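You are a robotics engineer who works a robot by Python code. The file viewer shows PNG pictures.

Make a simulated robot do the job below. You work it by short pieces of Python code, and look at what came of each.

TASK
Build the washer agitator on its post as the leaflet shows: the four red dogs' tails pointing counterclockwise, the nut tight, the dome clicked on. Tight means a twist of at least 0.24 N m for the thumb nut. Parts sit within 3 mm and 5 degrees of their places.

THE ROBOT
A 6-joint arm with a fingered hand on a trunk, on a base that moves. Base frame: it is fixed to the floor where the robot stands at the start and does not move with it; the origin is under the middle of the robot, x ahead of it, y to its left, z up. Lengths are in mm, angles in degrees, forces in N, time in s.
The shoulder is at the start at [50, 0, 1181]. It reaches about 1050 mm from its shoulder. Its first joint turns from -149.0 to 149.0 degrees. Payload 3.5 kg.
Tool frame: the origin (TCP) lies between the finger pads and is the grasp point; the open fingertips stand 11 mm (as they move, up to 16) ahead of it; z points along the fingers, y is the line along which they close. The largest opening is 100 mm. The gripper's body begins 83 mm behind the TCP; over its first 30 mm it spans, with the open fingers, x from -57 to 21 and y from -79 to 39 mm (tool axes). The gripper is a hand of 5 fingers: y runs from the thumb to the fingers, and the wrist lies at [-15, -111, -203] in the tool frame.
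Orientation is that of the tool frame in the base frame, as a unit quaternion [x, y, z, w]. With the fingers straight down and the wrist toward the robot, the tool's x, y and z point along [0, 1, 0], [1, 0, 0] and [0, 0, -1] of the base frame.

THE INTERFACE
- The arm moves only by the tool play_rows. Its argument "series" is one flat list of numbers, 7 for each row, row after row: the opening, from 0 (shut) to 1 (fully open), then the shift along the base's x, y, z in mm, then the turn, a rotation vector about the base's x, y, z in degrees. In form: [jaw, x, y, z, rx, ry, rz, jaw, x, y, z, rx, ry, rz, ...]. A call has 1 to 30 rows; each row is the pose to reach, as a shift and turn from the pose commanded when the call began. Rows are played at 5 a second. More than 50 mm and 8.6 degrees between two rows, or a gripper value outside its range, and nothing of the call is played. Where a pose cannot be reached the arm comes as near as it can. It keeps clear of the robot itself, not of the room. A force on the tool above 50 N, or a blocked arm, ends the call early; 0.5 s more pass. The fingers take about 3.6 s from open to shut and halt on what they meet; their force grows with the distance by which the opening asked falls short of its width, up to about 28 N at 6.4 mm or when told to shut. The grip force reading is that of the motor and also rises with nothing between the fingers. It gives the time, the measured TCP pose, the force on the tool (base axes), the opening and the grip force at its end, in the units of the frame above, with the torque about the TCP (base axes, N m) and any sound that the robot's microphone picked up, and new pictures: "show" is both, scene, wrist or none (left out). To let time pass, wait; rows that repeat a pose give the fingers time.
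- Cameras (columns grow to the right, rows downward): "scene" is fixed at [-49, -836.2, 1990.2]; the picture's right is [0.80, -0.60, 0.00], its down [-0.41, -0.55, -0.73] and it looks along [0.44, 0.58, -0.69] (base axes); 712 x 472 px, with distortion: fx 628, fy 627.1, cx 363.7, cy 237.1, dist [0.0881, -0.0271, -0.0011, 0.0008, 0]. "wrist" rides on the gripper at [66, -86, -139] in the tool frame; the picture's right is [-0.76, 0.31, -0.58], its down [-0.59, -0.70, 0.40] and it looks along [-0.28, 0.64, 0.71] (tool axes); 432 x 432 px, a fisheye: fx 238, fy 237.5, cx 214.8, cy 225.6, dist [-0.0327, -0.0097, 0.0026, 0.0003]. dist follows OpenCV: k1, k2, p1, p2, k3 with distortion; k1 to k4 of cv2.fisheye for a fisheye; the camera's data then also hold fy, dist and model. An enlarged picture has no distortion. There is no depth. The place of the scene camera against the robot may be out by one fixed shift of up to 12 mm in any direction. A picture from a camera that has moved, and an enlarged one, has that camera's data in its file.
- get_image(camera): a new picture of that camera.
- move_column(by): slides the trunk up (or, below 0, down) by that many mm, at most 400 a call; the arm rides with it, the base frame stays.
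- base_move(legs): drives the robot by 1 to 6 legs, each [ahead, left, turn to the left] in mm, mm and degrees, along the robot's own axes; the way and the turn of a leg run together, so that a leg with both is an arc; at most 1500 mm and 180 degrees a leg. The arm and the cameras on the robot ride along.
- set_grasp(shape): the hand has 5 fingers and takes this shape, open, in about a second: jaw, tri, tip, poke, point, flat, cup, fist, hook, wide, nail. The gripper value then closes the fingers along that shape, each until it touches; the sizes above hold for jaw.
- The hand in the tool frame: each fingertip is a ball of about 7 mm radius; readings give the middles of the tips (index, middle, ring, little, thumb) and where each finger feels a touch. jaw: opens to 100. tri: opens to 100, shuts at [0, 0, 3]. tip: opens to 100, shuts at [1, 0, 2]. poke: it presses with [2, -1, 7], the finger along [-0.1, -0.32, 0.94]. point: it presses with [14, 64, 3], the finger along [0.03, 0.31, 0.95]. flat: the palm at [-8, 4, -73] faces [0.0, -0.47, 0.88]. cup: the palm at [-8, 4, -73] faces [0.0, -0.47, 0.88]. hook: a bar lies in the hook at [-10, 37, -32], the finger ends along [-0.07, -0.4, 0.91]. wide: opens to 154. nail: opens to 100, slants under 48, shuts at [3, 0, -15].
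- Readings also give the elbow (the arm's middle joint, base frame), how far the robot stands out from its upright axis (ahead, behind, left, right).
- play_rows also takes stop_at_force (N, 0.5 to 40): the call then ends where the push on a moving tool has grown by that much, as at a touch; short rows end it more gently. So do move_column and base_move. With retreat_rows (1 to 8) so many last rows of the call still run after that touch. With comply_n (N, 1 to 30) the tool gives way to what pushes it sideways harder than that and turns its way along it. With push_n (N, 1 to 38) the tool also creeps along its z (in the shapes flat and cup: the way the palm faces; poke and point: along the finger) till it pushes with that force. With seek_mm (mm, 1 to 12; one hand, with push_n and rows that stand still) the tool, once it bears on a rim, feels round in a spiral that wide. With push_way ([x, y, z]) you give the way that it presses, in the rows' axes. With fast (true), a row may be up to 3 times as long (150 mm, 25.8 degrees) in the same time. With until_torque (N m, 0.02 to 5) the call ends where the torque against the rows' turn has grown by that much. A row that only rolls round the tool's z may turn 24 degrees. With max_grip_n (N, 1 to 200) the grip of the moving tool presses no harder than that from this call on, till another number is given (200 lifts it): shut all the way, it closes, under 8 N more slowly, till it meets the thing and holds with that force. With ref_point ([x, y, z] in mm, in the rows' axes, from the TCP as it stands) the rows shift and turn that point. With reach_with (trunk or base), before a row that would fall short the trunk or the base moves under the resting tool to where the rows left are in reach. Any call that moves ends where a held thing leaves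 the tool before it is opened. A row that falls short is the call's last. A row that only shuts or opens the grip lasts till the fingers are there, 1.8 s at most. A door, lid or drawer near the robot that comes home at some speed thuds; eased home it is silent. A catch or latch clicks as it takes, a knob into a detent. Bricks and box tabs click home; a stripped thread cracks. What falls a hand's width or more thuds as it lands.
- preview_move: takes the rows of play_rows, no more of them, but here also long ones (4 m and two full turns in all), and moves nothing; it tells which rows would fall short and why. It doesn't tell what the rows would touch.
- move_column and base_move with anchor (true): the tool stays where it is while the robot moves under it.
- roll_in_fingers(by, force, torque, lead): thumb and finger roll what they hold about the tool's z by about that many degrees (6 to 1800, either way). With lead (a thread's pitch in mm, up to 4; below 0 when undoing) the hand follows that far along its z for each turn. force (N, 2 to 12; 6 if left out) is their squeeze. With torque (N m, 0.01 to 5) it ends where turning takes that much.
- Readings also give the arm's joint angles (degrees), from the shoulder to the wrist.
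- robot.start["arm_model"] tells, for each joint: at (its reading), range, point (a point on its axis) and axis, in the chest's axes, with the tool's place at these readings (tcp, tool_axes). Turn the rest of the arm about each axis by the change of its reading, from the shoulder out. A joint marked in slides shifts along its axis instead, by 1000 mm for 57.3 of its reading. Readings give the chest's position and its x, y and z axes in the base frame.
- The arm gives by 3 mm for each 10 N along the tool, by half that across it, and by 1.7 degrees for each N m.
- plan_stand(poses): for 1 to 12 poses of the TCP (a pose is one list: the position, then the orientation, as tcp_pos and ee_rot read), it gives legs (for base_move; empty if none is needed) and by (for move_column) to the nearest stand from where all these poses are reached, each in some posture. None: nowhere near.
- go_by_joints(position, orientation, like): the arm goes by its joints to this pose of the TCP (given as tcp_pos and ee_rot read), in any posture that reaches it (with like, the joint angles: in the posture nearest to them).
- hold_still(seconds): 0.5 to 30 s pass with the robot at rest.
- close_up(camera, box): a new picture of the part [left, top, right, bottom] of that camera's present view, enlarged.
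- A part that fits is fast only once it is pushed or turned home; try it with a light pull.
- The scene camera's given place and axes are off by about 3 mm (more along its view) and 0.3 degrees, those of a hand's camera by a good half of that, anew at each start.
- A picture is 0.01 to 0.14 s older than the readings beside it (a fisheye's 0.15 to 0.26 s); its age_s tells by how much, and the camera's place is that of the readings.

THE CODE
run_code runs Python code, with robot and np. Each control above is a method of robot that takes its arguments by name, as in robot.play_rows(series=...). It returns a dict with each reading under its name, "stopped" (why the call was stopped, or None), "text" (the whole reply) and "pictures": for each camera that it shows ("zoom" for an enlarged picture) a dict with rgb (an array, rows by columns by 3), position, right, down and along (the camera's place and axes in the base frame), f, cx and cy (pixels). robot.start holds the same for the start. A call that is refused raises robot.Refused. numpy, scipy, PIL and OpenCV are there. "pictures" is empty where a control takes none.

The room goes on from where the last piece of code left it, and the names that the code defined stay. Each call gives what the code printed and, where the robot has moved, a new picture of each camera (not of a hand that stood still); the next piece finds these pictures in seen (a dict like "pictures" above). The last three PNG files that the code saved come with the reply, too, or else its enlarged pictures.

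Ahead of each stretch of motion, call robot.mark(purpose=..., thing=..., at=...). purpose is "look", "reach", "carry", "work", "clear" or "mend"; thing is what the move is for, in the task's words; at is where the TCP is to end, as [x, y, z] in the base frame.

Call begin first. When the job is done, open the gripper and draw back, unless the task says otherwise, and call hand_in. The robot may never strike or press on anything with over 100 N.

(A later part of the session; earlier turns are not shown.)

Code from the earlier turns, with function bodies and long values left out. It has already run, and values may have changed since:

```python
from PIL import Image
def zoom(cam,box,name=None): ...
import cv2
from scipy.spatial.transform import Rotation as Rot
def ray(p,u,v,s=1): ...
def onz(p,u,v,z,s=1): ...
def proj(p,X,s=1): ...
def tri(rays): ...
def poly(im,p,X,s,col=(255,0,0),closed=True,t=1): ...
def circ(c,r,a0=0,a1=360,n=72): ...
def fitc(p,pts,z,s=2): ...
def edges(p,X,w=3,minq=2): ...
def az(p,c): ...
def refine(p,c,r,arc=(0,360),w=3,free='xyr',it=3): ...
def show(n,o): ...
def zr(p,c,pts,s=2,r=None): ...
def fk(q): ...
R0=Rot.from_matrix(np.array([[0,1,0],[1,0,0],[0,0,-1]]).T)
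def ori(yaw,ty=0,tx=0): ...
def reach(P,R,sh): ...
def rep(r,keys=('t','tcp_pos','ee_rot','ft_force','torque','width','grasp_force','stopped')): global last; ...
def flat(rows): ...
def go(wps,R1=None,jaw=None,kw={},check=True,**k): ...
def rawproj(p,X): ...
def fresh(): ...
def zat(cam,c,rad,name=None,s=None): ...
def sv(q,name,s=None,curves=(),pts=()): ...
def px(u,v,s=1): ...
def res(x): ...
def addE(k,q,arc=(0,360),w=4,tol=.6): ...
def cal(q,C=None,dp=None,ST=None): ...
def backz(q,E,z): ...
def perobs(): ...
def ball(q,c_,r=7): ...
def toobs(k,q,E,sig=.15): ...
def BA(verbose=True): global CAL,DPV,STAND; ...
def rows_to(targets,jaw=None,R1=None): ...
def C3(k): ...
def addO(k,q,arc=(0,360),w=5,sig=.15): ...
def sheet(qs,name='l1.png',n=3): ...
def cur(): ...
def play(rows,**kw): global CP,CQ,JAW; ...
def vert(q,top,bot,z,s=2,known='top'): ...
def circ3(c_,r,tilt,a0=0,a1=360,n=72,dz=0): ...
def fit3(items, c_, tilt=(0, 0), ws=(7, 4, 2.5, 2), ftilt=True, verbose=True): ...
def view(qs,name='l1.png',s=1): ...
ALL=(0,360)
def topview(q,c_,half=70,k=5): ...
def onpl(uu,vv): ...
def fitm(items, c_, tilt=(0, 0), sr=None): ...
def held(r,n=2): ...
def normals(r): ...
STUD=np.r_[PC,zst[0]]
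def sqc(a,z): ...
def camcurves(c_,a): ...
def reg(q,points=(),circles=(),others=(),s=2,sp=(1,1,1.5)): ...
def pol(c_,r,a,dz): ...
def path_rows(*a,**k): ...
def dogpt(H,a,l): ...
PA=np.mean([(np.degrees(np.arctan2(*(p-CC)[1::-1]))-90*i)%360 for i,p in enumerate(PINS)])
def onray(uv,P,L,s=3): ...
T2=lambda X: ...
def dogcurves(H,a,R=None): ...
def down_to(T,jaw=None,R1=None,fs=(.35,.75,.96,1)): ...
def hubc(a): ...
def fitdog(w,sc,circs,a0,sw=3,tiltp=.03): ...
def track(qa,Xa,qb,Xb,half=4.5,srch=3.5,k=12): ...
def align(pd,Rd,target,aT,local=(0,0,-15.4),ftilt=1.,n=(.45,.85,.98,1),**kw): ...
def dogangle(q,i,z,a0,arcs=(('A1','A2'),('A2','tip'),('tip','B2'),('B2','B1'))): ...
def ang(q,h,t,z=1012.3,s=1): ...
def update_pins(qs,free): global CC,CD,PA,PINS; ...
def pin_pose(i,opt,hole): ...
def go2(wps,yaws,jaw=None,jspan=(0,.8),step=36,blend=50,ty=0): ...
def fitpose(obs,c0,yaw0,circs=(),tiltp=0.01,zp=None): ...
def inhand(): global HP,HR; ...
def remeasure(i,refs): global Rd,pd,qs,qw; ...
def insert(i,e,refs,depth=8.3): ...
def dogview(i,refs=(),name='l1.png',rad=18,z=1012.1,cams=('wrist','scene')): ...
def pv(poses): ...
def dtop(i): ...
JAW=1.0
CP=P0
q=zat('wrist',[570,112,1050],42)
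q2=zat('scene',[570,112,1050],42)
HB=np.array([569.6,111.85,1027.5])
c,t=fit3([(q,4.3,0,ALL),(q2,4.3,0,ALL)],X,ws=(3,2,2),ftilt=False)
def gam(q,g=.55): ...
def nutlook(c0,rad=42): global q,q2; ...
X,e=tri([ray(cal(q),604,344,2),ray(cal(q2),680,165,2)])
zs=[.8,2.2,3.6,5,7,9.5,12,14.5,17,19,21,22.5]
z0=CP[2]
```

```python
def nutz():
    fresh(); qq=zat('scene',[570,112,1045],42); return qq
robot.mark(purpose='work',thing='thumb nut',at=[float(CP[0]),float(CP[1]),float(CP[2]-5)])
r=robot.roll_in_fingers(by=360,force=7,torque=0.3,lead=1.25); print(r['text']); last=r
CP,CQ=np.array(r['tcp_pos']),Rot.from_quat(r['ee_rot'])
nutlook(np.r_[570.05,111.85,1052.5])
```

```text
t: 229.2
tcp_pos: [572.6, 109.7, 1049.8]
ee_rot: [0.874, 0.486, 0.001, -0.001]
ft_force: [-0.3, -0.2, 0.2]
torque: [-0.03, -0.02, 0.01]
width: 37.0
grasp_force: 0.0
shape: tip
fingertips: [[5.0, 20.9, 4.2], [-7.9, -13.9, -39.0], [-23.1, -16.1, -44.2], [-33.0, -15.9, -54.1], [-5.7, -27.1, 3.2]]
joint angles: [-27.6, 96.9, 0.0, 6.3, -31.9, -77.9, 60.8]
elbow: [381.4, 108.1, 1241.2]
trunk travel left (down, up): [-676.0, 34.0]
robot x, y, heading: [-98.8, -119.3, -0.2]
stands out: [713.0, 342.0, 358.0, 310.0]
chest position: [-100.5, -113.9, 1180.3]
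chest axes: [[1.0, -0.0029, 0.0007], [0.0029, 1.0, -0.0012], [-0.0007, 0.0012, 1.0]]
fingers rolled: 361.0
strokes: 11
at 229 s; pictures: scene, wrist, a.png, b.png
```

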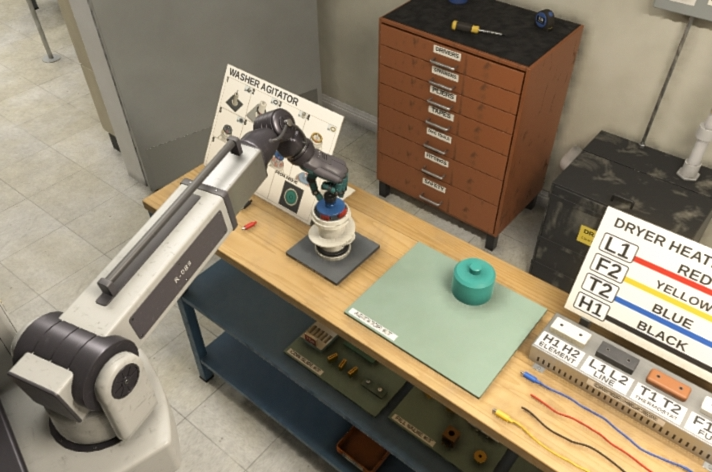

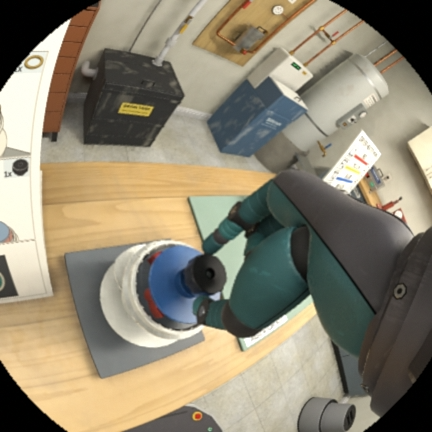

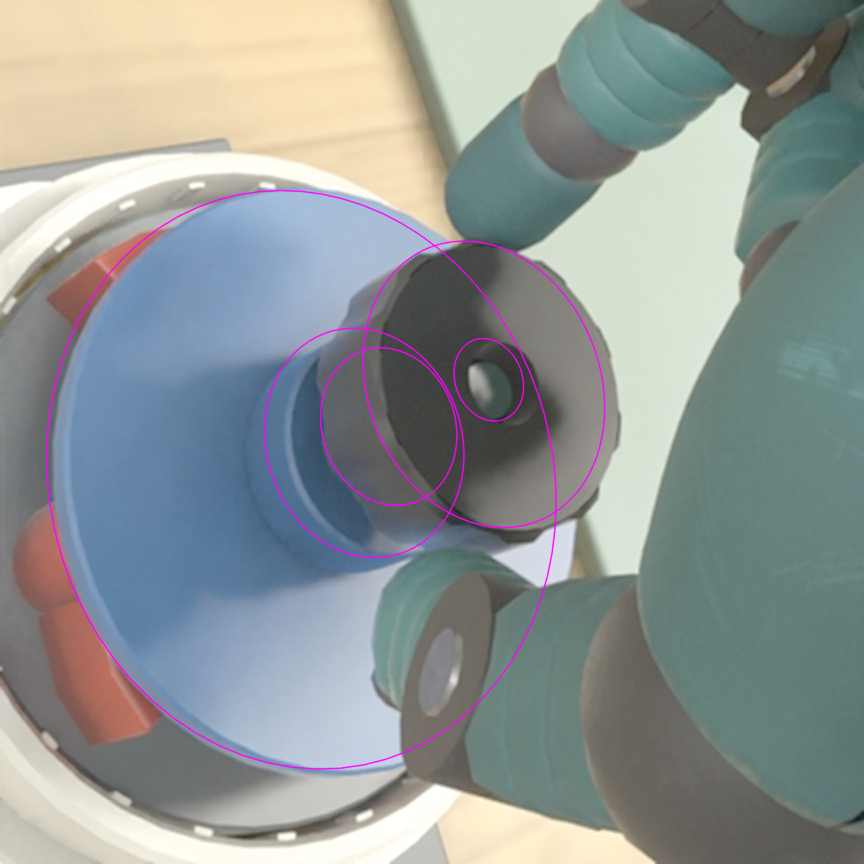

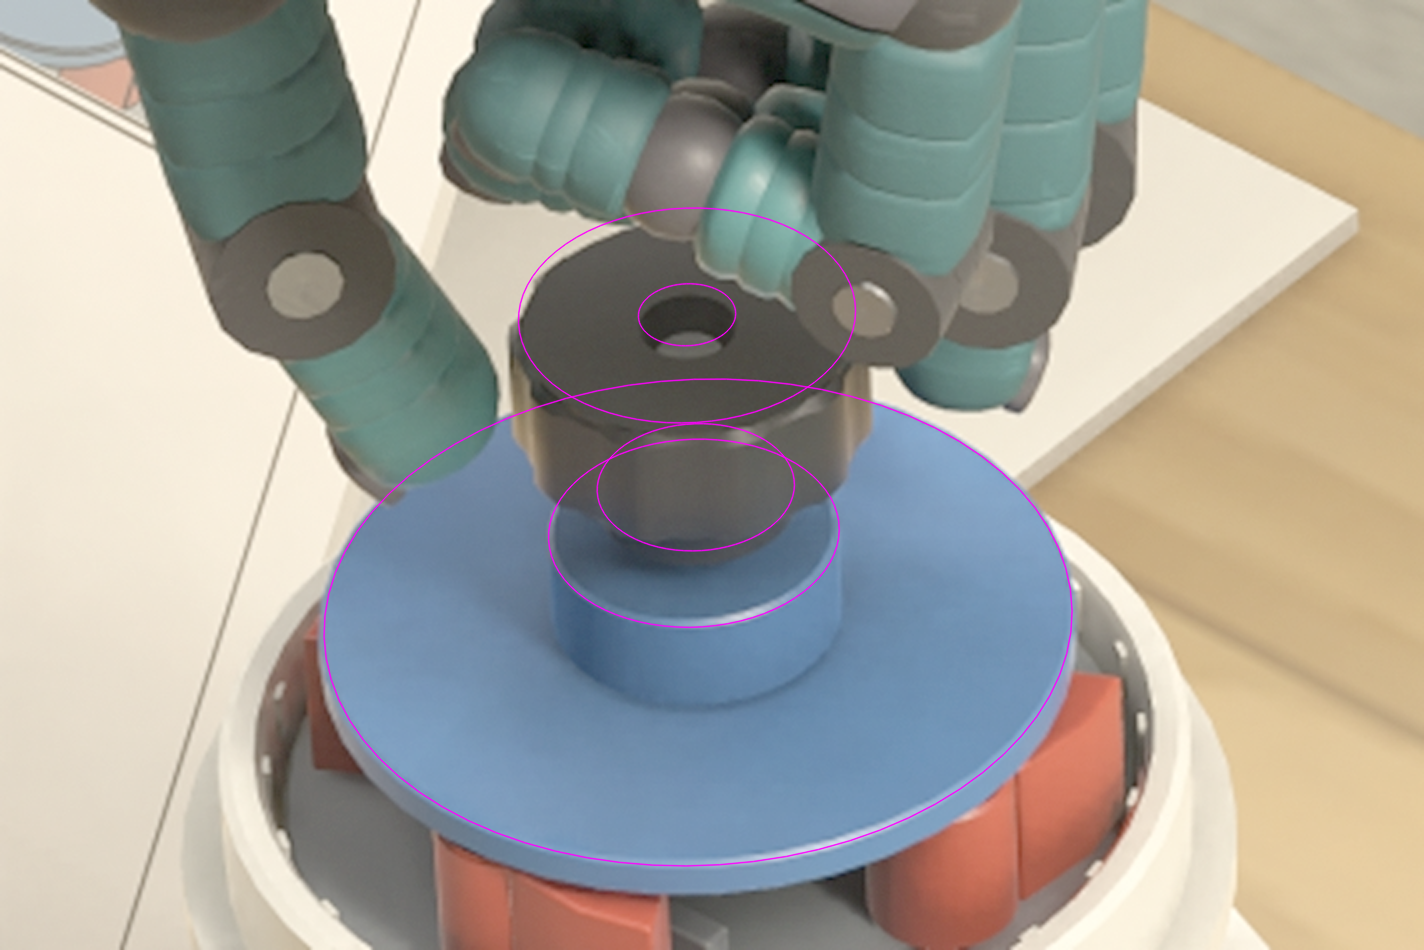

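```python
def nz(qq,z0):
    c_,r_,m,E=refine(cal(qq),[570.05,111.85,z0],4.3,(100,260),5,'z'); return c_[2].round(2),m.round(2)
print(nz(q2,1051.2))
r=robot.roll_in_fingers(by=1300,force=7,torque=0.3,lead=1.3); print(r['text']); last=r
CP,CQ=np.array(r['tcp_pos']),Rot.from_quat(r['ee_rot'])
nutlook(np.r_[570.05,111.85,1047.5])
```

```text
(np.float64(1051.18), np.float64(0.03))
t: 309.6
tcp_pos: [574.8, 105.0, 1044.1]
ee_rot: [0.987, 0.162, -0.002, -0.004]
ft_force: [-0.4, 0.3, 0.0]
mean force: [-0.77, 0.01, 0.29]
torque: [-0.03, 0.04, 0.01]
width: 33.9
grasp_force: 0.2
shape: tip
fingertips: [[-0.4, 26.3, 3.3], [-9.1, -13.0, -36.7], [-23.6, -17.1, -45.2], [-33.0, -17.1, -54.0], [-1.4, -30.1, 3.3]]
touch: [-, -, -, -, [-0.1, -23.3, 3.3]]
joint angles: [-29.1, 95.9, 0.0, 10.4, -36.5, -100.8, 94.7]
elbow: [438.1, 156.1, 1238.9]
trunk travel left (down, up): [-676.0, 34.0]
robot x, y, heading: [-98.9, -119.3, -0.2]
stands out: [723.0, 342.0, 384.0, 310.0]
chest position: [-100.4, -113.7, 1180.3]
chest axes: [[1.0, -0.0028, 0.0007], [0.0028, 1.0, -0.0014], [-0.0007, 0.0014, 1.0]]
fingers rolled: 889.0
strokes: 26
at 310 s; pictures: scene, wrist, a.png, b.png
```

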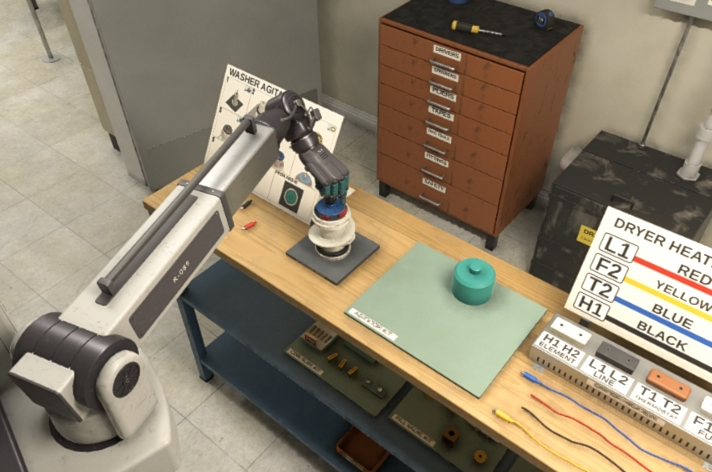

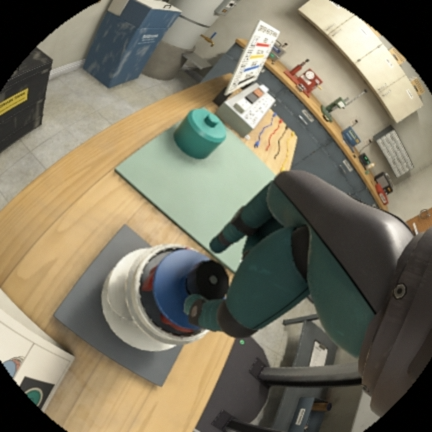

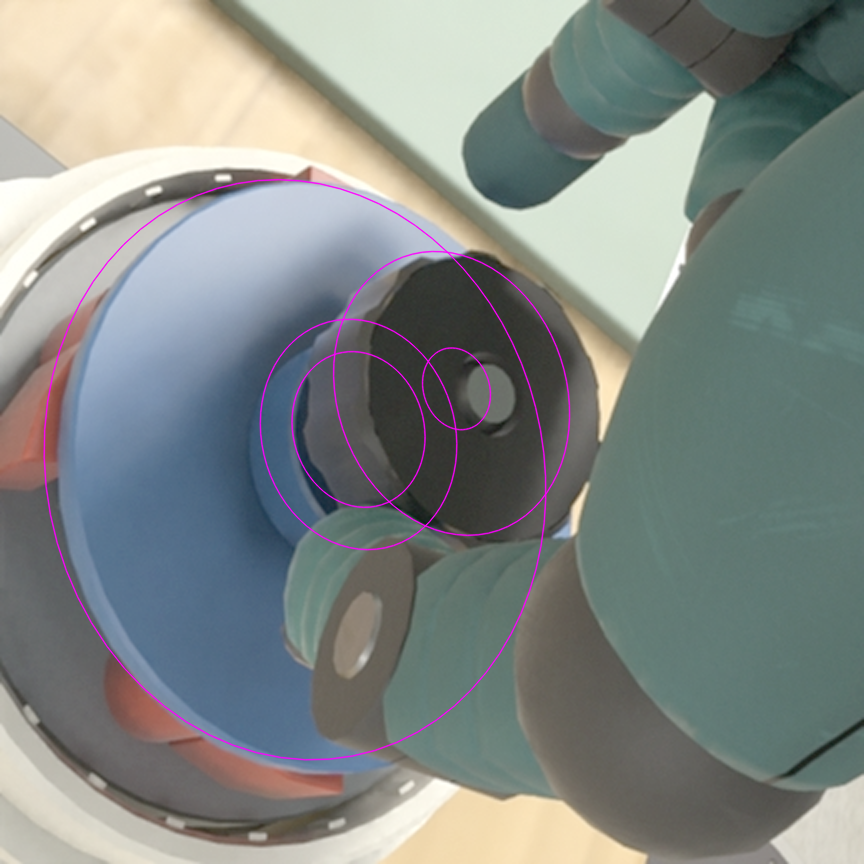

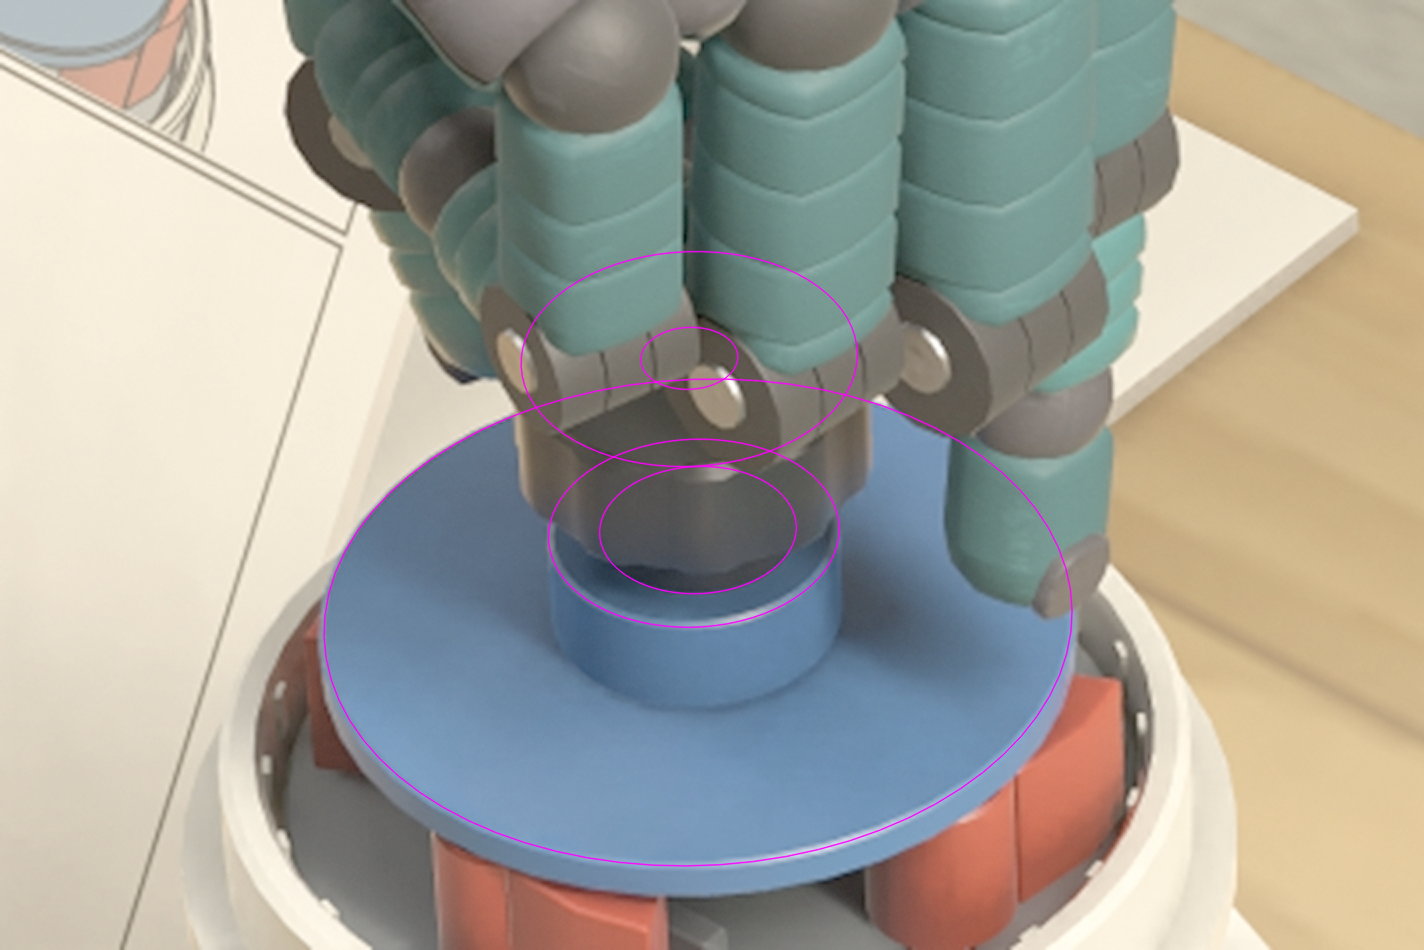

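```python
print({k:v for k,v in r.items() if k not in('text','pictures')})
print((CQ*R0.inv()).as_euler('zyx',degrees=True), CQ.inv().apply(np.r_[570.05,111.85,1047.5]-CP))
q3=zat('scene',[570,112,1015],55); sv(cal(q3),'a.png',2,sum([dogcurves(dtop(i),PA+78.5+90*i)[:3] for i in range(4)],[]))
q4=zat('wrist',[570,112,1015],55); sv(cal(q4),'b.png',2)
```

```text
{'stopped': None, 't': 309.6, 'tcp_pos': [574.8, 105.0, 1044.1], 'ee_rot': [0.987, 0.162, -0.002, -0.004], 'ft_force': [-0.4, 0.3, 0.0], 'mean force': [-0.77, 0.01, 0.29], 'torque': [-0.03, 0.04, 0.01], 'width': 33.9, 'grasp_force': 0.2, 'shape': 'tip', 'fingertips': [[-0.4, 26.3, 3.3], [-9.1, -13.0, -36.7], [-23.6, -17.1, -45.2], [-33.0, -17.1, -54.0], [-1.4, -30.1, 3.3]], 'touch': [None, None, None, None, [-0.1, -23.3, 3.3]], 'joint angles': [-29.1, 95.9, 0.0, 10.4, -36.5, -100.8, 94.7], 'elbow': [438.1, 156.1, 1238.9], 'trunk travel left (down, up)': [-676.0, 34.0], 'robot x, y, heading': [-98.9, -119.3, -0.2], 'stands out': [723.0, 342.0, 384.0, 310.0], 'chest position': [-100.4, -113.7, 1180.3], 'chest axes': [[1.0, -0.0028, 0.0007], [0.0028, 1.0, -0.0014], [-0.0007, 0.0014, 1.0]], 'fingers rolled': 889.0, 'strokes': 26}
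[-71.36   0.3    0.42] [-2.32 -8.04 -3.33]
at 313 s; pictures: a.png, b.png
```

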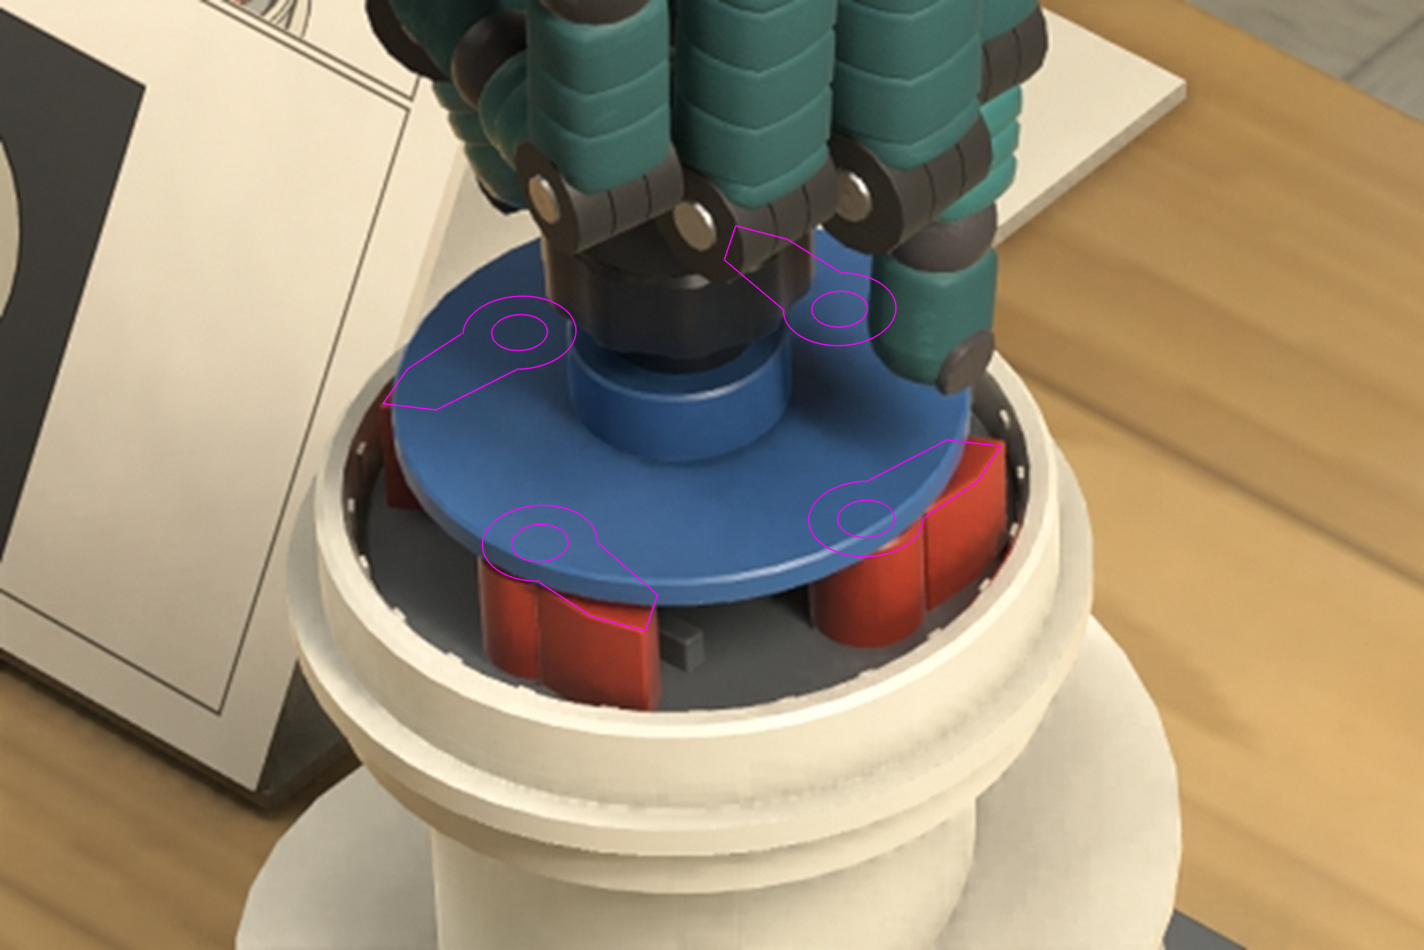

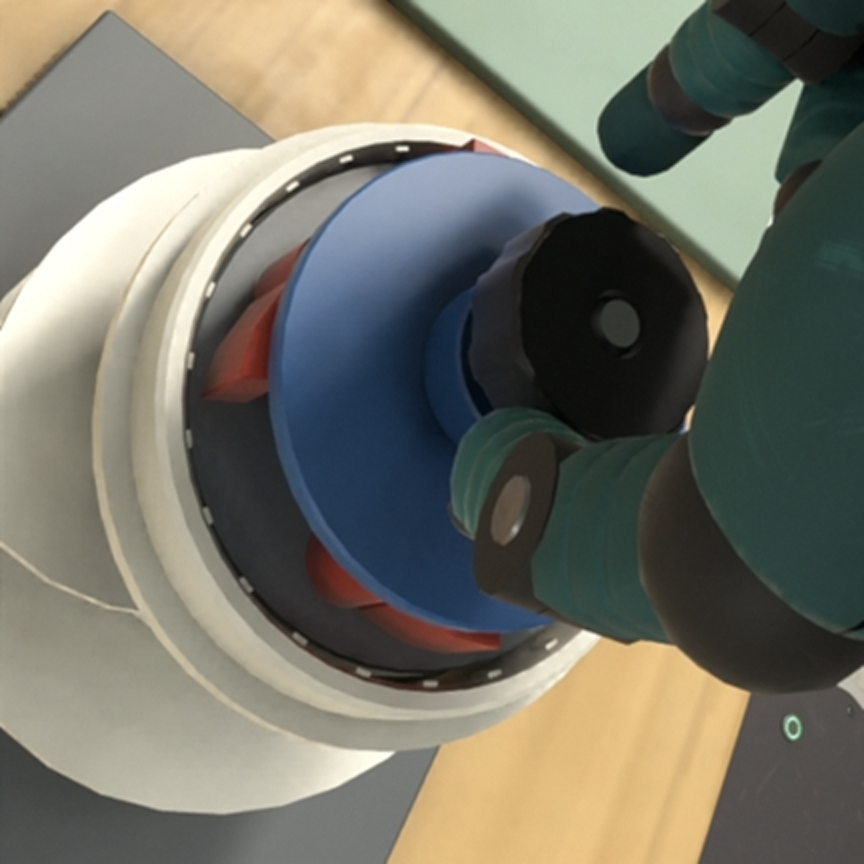

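```python
fresh(); q=zat('wrist',[570,112,1040],42)
cs,rs,m,E=refine(cal(q4),onz(cal(q4),617,322,STUD[2],2),2.95,ALL,3,'xyr'); print(cs,rs,m)
tc=reg(q4,[(STUD,(617,322))],[(HB-[0,0,10.1],33.6,[(460,152),(520,162),(580,194),(500,631),(545,626)]),(np.array([569.7,112.1,1002.2]),40,[(400,141),(330,157),(260,205),(205,290),(185,400),(203,520),(262,618),(345,673),(440,690),(520,672)])],others=[q])
print(CQ.inv().apply(STUD-tc))
cv=[circ(STUD,2.95),circ(STUD-[0,0,.4],14.9),circ(STUD-[0,0,.4],4.3),circ(HB-[0,0,10.1],33.6),circ([569.7,112.1,1002.2],40)]
sv(cal(gam(q4)),'a.png',2,cv)
def nuttop(qq,name=None):
    C=STUD-[0,0,1]; im=topview(cal(gam(qq)),C,22,20).copy()
    for a in range(0,360,18):
        p=C+[18*np.cos(np.radians(a)),18*np.sin(np.radians(a)),0]; u=(int((C[1]-p[1]+22)*20),int((C[0]-p[0]+22)*20))
        cv2.circle(im,u,3,(255,0,255),-1); cv2.putText(im,str(a),u,0,.6,(255,0,0),2)
    if name: Image.fromarray(im).save(name)
    return im
qt=zat('wrist',STUD,24); qt['position']=q4['position']; nuttop(qt,'b.png');
```

```text
[ 567.17  109.03 1047.93] 3.100753751114644 0.031149567165470682
reg shift [ 1.37 -0.64 -4.3 ] tcp [ 573.69  105.49 1042.35] rms 0.26 max 0.52
[-1.46 -7.3  -5.52]
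at 316 s; pictures: a.png, b.png
```

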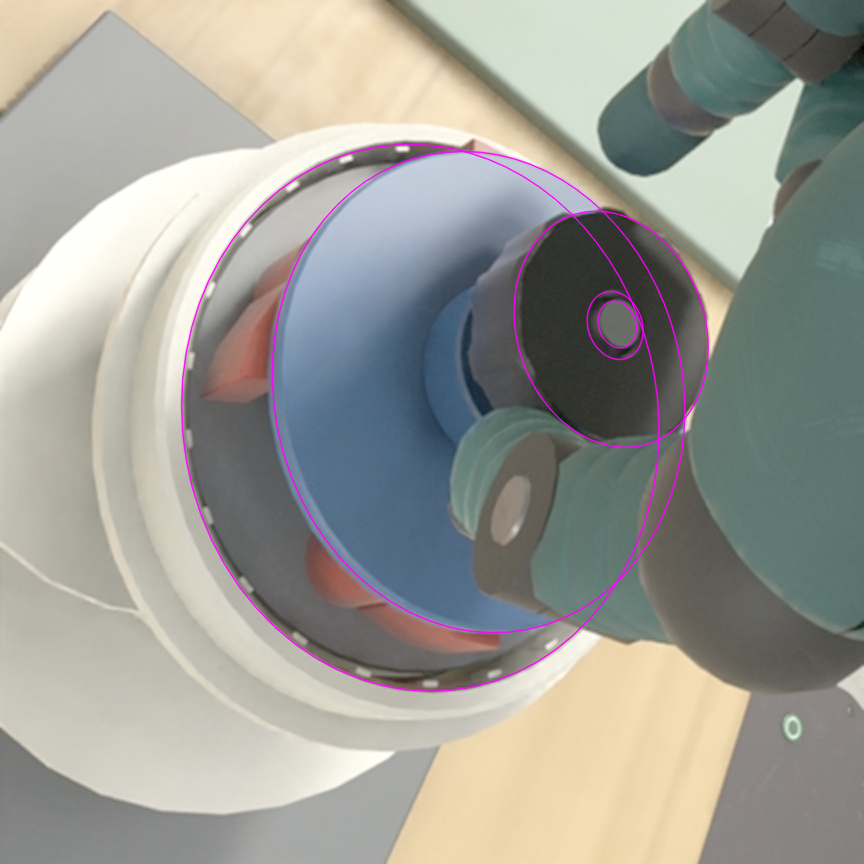

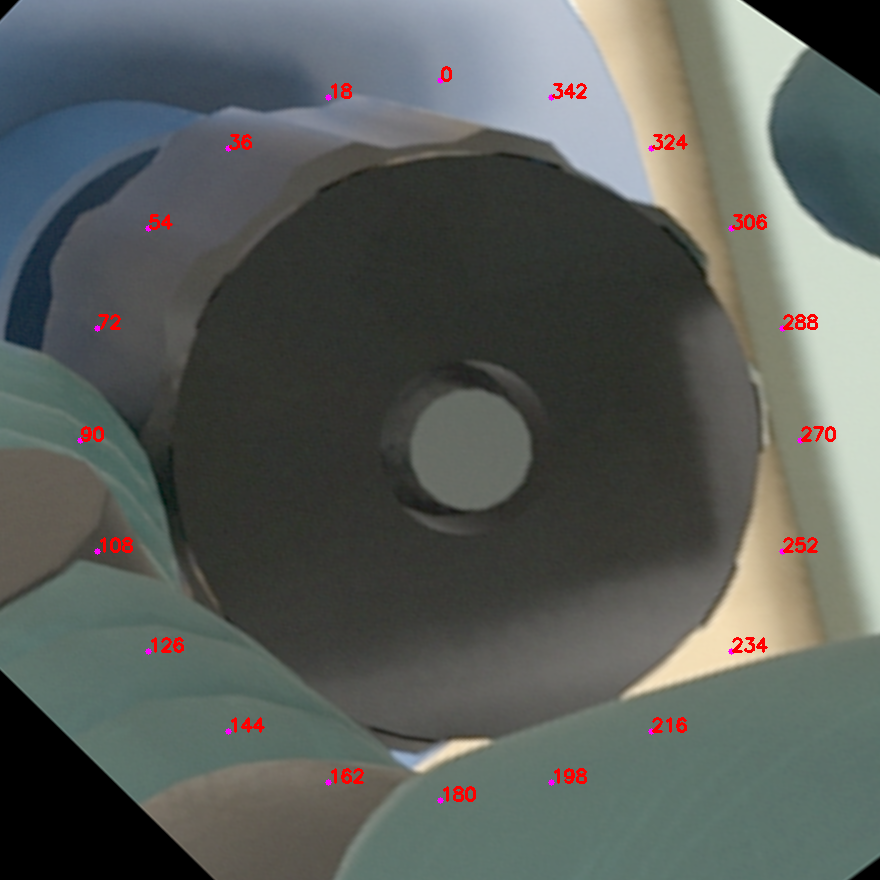

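```python
AX=CP+CQ.apply([-1.7,-7.7,0])     # stud axis in the present readings
R1=ori(-65); T=AX-R1.apply([0,-2.3,0]); T[2]=CP[2]+1.3
robot.mark(purpose='work',thing='thumb nut',at=[float(x) for x in T])
d=T-CP; rv=np.degrees((R1*CQ.inv()).as_rotvec()); JAW=.34
r=play([[.34]+list(d*.6)+list(rv*.6),[.34]+list(d)+list(rv),[0]+list(d)+list(rv)],max_grip_n=25)
fresh(); qt0=zat('wrist',STUD,34); sv(gam(qt0),'a.png',2)
```

```text
t: 318.0; tcp_pos: [572.5, 110.2, 1045.4]; ee_rot: [0.976, 0.217, 0.001, 0.0]; ft_force: [-1.3, 2.9, 0.5]; torque: [0.01, 0.0, 0.02]; width: 24.5; grasp_force: 24.4; fingertips: [[0.8, 17.5, 3.0], [-8.2, -15.0, -38.9], [-23.3, -17.9, -47.6], [-30.4, -17.4, -56.5], [0.5, -21.2, 2.6]]; touch: [[1.3, 12.6, 2.3], -, -, -, [1.0, -17.0, 2.9]]
at 318 s; pictures: scene, wrist, a.png
```

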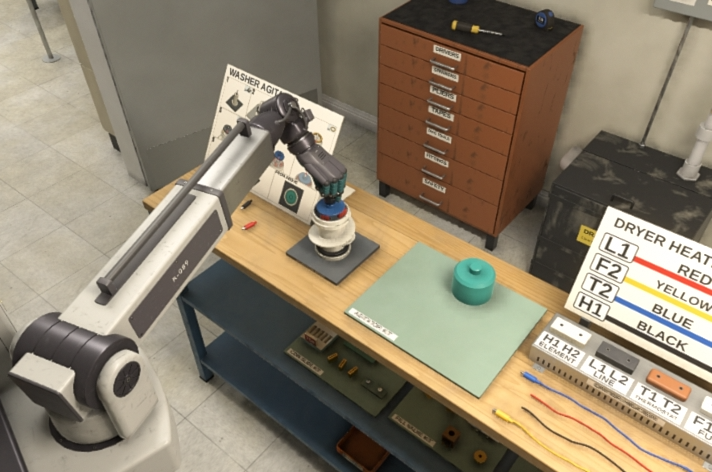

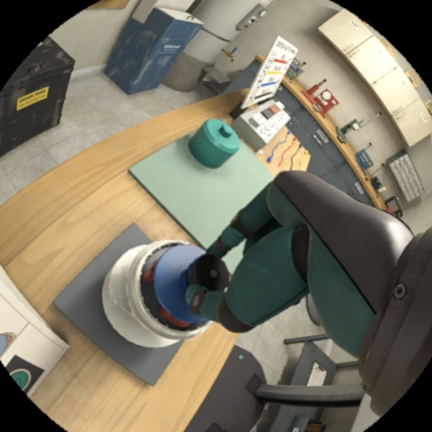

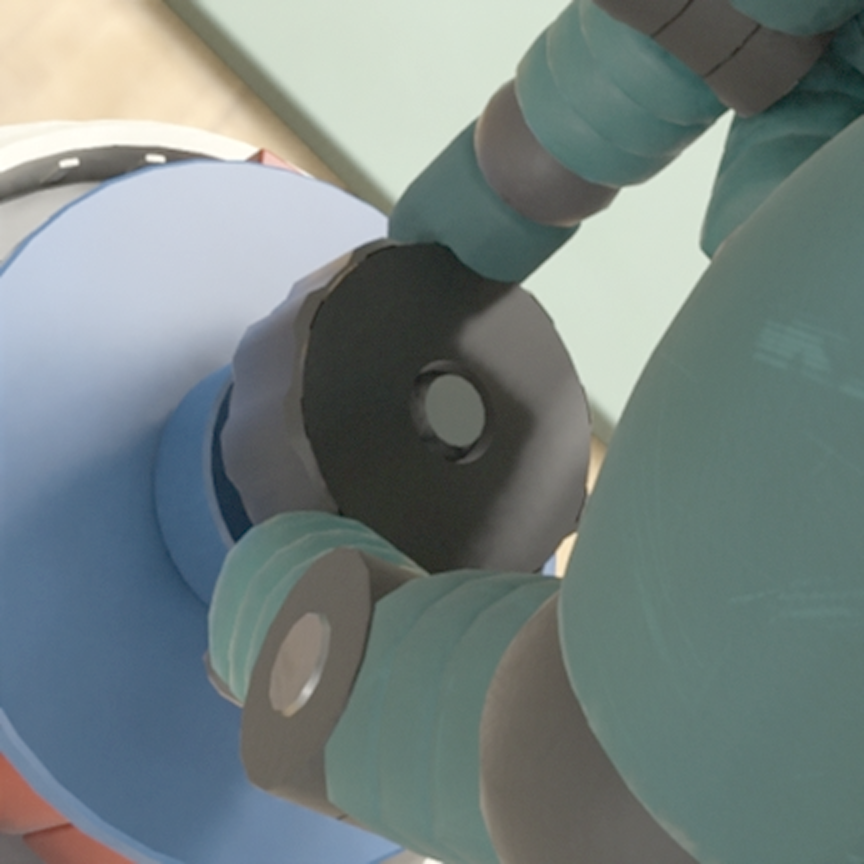

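```python
rp=CQ.apply([.8,-2.0,0])
rows=[[0,0,0,0,0,0,-1.2*(k+1)] for k in range(30)]
r=play(rows,until_torque=0.29,ref_point=[float(x) for x in rp])
print((CQ*R0.inv()).as_euler('zyx',degrees=True)); print(r['text'][-300:])
fresh(); qt1=zat('wrist',STUD,34); sv(gam(qt1),'a.png',2)
```

```text
t: 321.7; tcp_pos: [572.7, 110.5, 1045.3]; ee_rot: [0.993, 0.12, -0.001, 0.0]; ft_force: [1.2, 1.8, 1.3]; torque: [-0.01, -0.04, 0.3]; width: 23.0; grasp_force: 25.3; fingertips: [[1.1, 16.5, 4.4], [-8.2, -15.9, -48.9], [-22.9, -18.9, -54.8], [-32.2, -16.4, -62.8], [-1.6, -22.1, 3.0]]; touch: [[0.9, 12.5, 4.7], -, -, -, [0.5, -16.5, 2.5]]; stopped in row 11: the torque grew by the amount asked; the commanded pose is now the measured one
[-76.22   0.11  -0.01]
 y, heading: [-98.9, -119.3, -0.2]
stands out: [730.0, 342.0, 395.0, 310.0]
chest position: [-100.2, -113.6, 1180.4]
chest axes: [[1.0, -0.0029, 0.0005], [0.0029, 1.0, -0.0015], [-0.0005, 0.0015, 1.0]]
stopped in row 11: the torque grew by the amount asked; the commanded pose is now the measured one
at 322 s; pictures: scene, wrist, a.png
```

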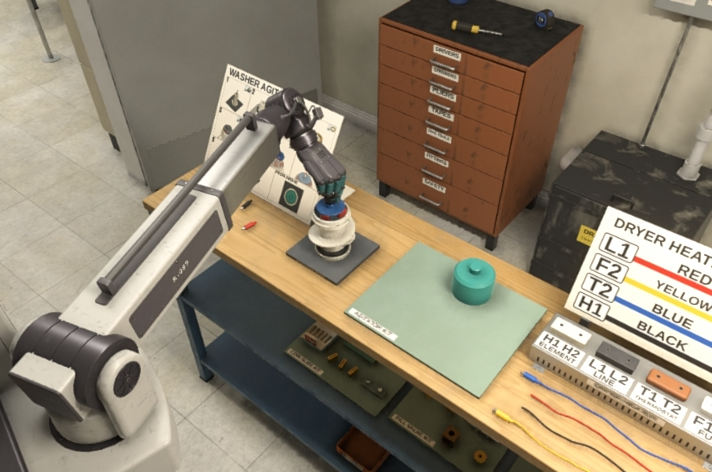

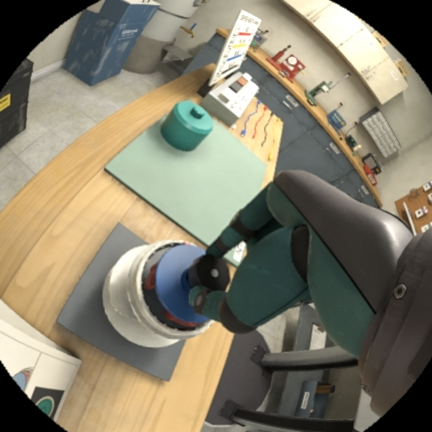

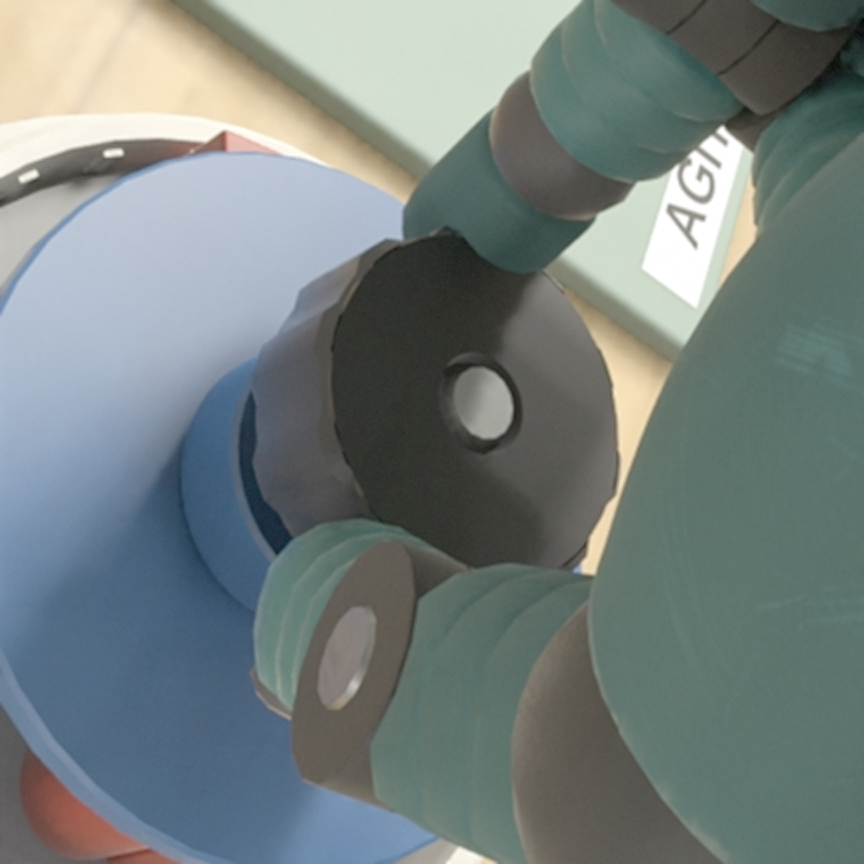

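```python
r=robot.hold_still(seconds=0.5); rep(r)
ims=[]
for qq,uv in ((qt0,(455,410)),(qt1,(484,403))):
    reg(qq,[(STUD,uv)]); ims.append(nuttop(qq))
Image.fromarray(np.hstack(ims)).save('a.png')
```

```text
t: 322.2; tcp_pos: [573.8, 109.4, 1044.8]; ee_rot: [0.993, 0.119, -0.001, 0.0]; ft_force: [3.9, 1.0, 0.4]; mean force: [2.0, 1.73, 0.31]; torque: [-0.07, -0.03, 0.17]; width: 24.7; grasp_force: 24.3; fingertips: [[0.9, 16.4, 2.6], [-8.2, -15.9, -48.9], [-22.9, -18.9, -54.8], [-32.2, -16.4, -62.8], [9.8, -18.1, 1.5]]; touch: [[1.2, 12.8, 2.7], -, -, -, [7.2, -13.5, 2.2]]
reg shift [ 0.55  0.19 -1.35] tcp [ 551.86  116.81 1044.06] rms 0.14 max 0.18
reg shift [ 1.62  1.34 -3.16] tcp [ 572.53  111.16 1044.05] rms 0.02 max 0.03
at 322 s; pictures: scene, wrist, a.png
```

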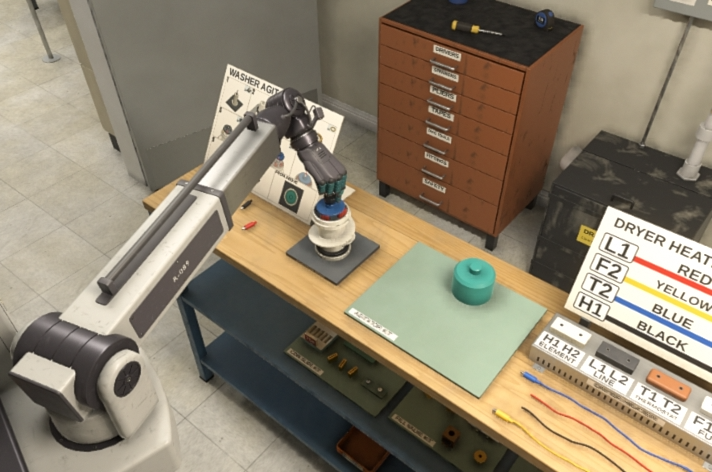

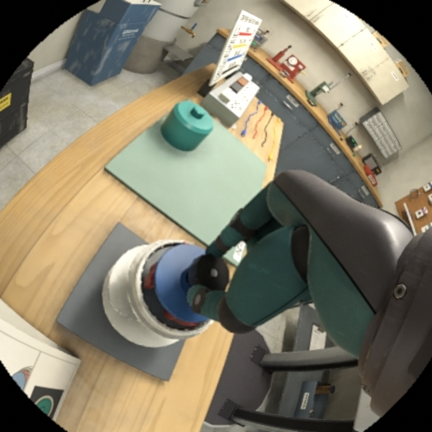

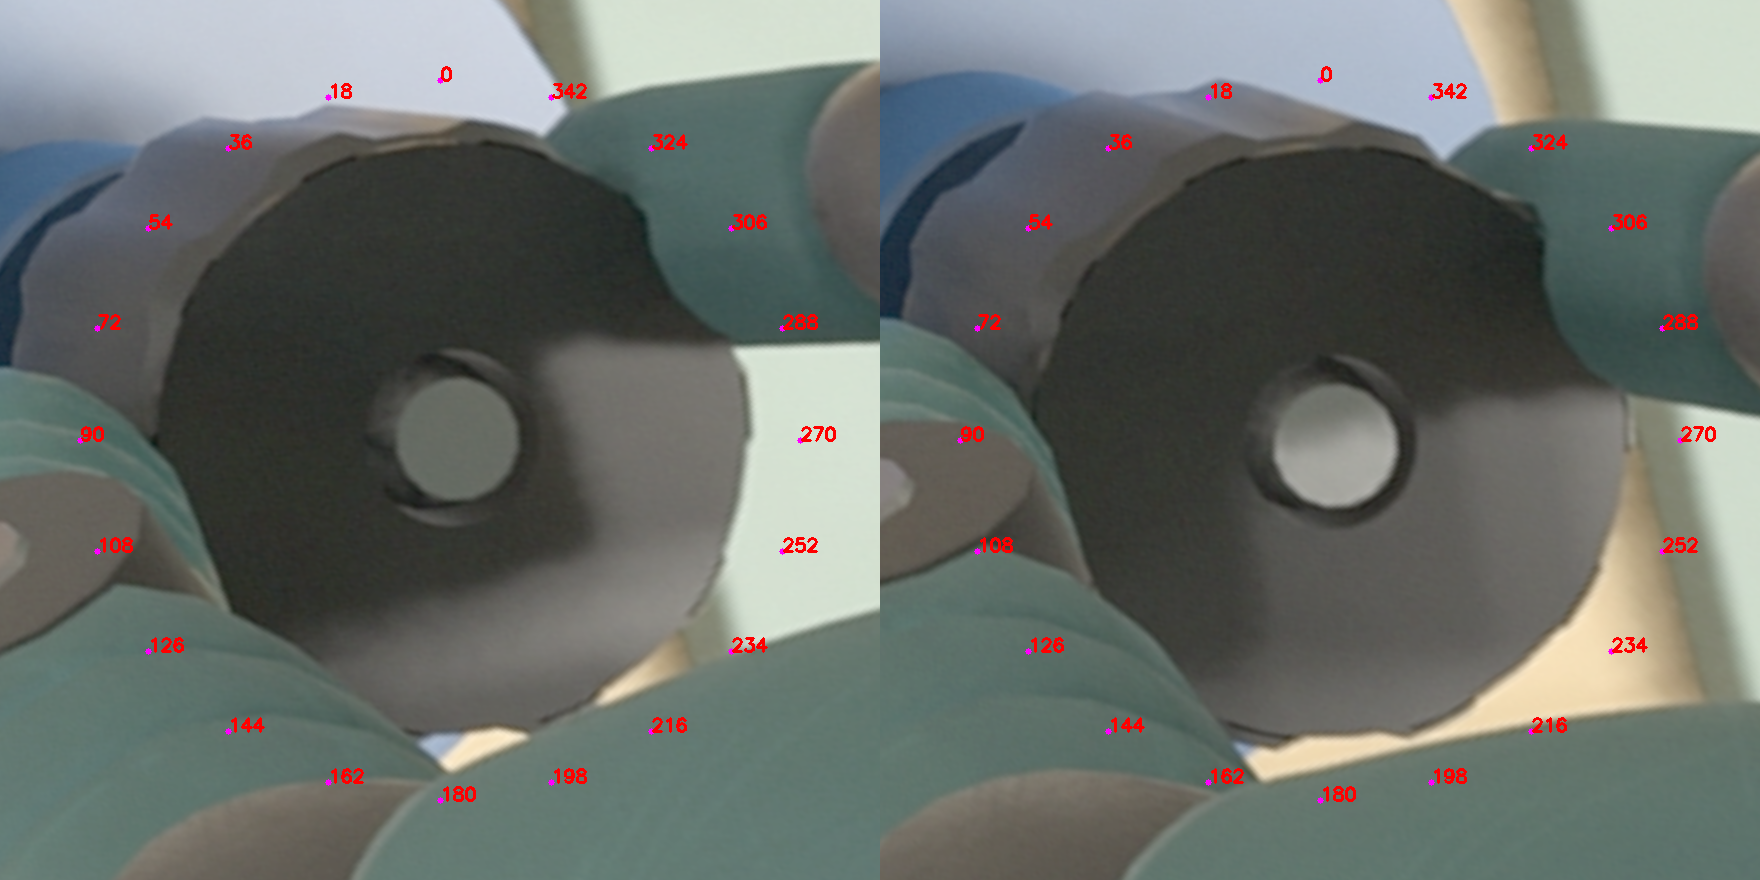

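```python
fresh(); qt2=zat('wrist',STUD,24)
def polar(qq):
    c_=onz(cal(qq),*np.array(qq['uv']),STUD[2],2); c_,r_,m,E=refine(cal(qq),c_,2.95,ALL,3,'xyr')
    th=np.radians(np.arange(200,460,.2)); rr=np.arange(18,13,-.025); out=[]
    for dz in (1.3,11.9):
        X=np.stack([c_[0]+rr[:,None]*np.cos(th),c_[1]+rr[:,None]*np.sin(th),np.full((len(rr),len(th)),STUD[2]-dz)],-1).reshape(-1,3)
        uv=proj(cal(qq),X).reshape(len(rr),len(th),2).astype(np.float32)
        out.append(cv2.remap(gam(qq)['rgb'],uv[...,0],uv[...,1],cv2.INTER_CUBIC))
    return out
sv(qt,'b.png',2); sv(qt2,'c.png',2)
```

```text
at 322 s; pictures: b.png, c.png
```

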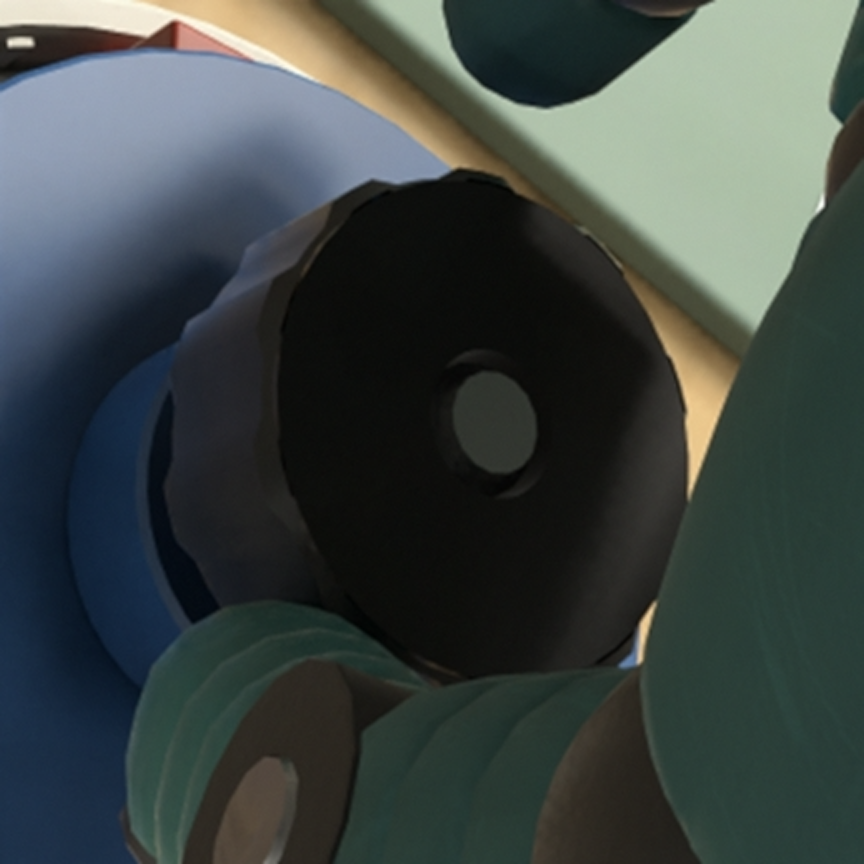

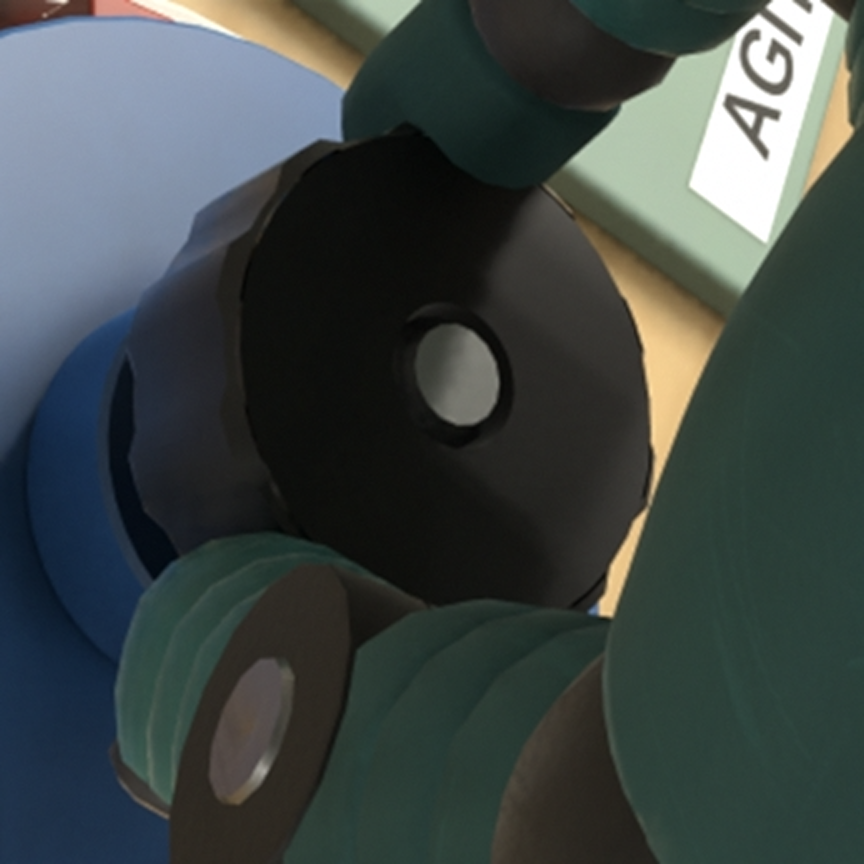

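```python
qt['uv']=(495,421); qt2['uv']=(457,374)
reg(qt2,[(STUD,qt2['uv'])])
a=polar(qt); b=polar(qt2)
Image.fromarray(np.vstack([a[0],b[0],a[1],b[1]])).save('a.png')
for qq,pts in ((qt,[(373,180,1.3),(457,168,1.3),(624,270,1.3),(246,246,11.9)]),(qt2,[(321,139,1.3),(405,123,1.3),(577,217,1.3),(196,215,11.9)])):
    c_=onz(cal(qq),*qq['uv'],STUD[2],2)
    print([(np.degrees(np.arctan2(*(onz(cal(qq),u,v,STUD[2]-dz,2)-c_)[1::-1])).round(1)) for u,v,dz in pts])
```

```text
reg shift [-1.1   1.98 -1.44] tcp [ 572.01  111.1  1043.87] rms 0.02 max 0.03
[np.float64(-18.3), np.float64(-41.7), np.float64(-91.5), np.float64(-7.8)]
[np.float64(-19.9), np.float64(-43.6), np.float64(-93.7), np.float64(-9.1)]
at 322 s; pictures: a.png
```

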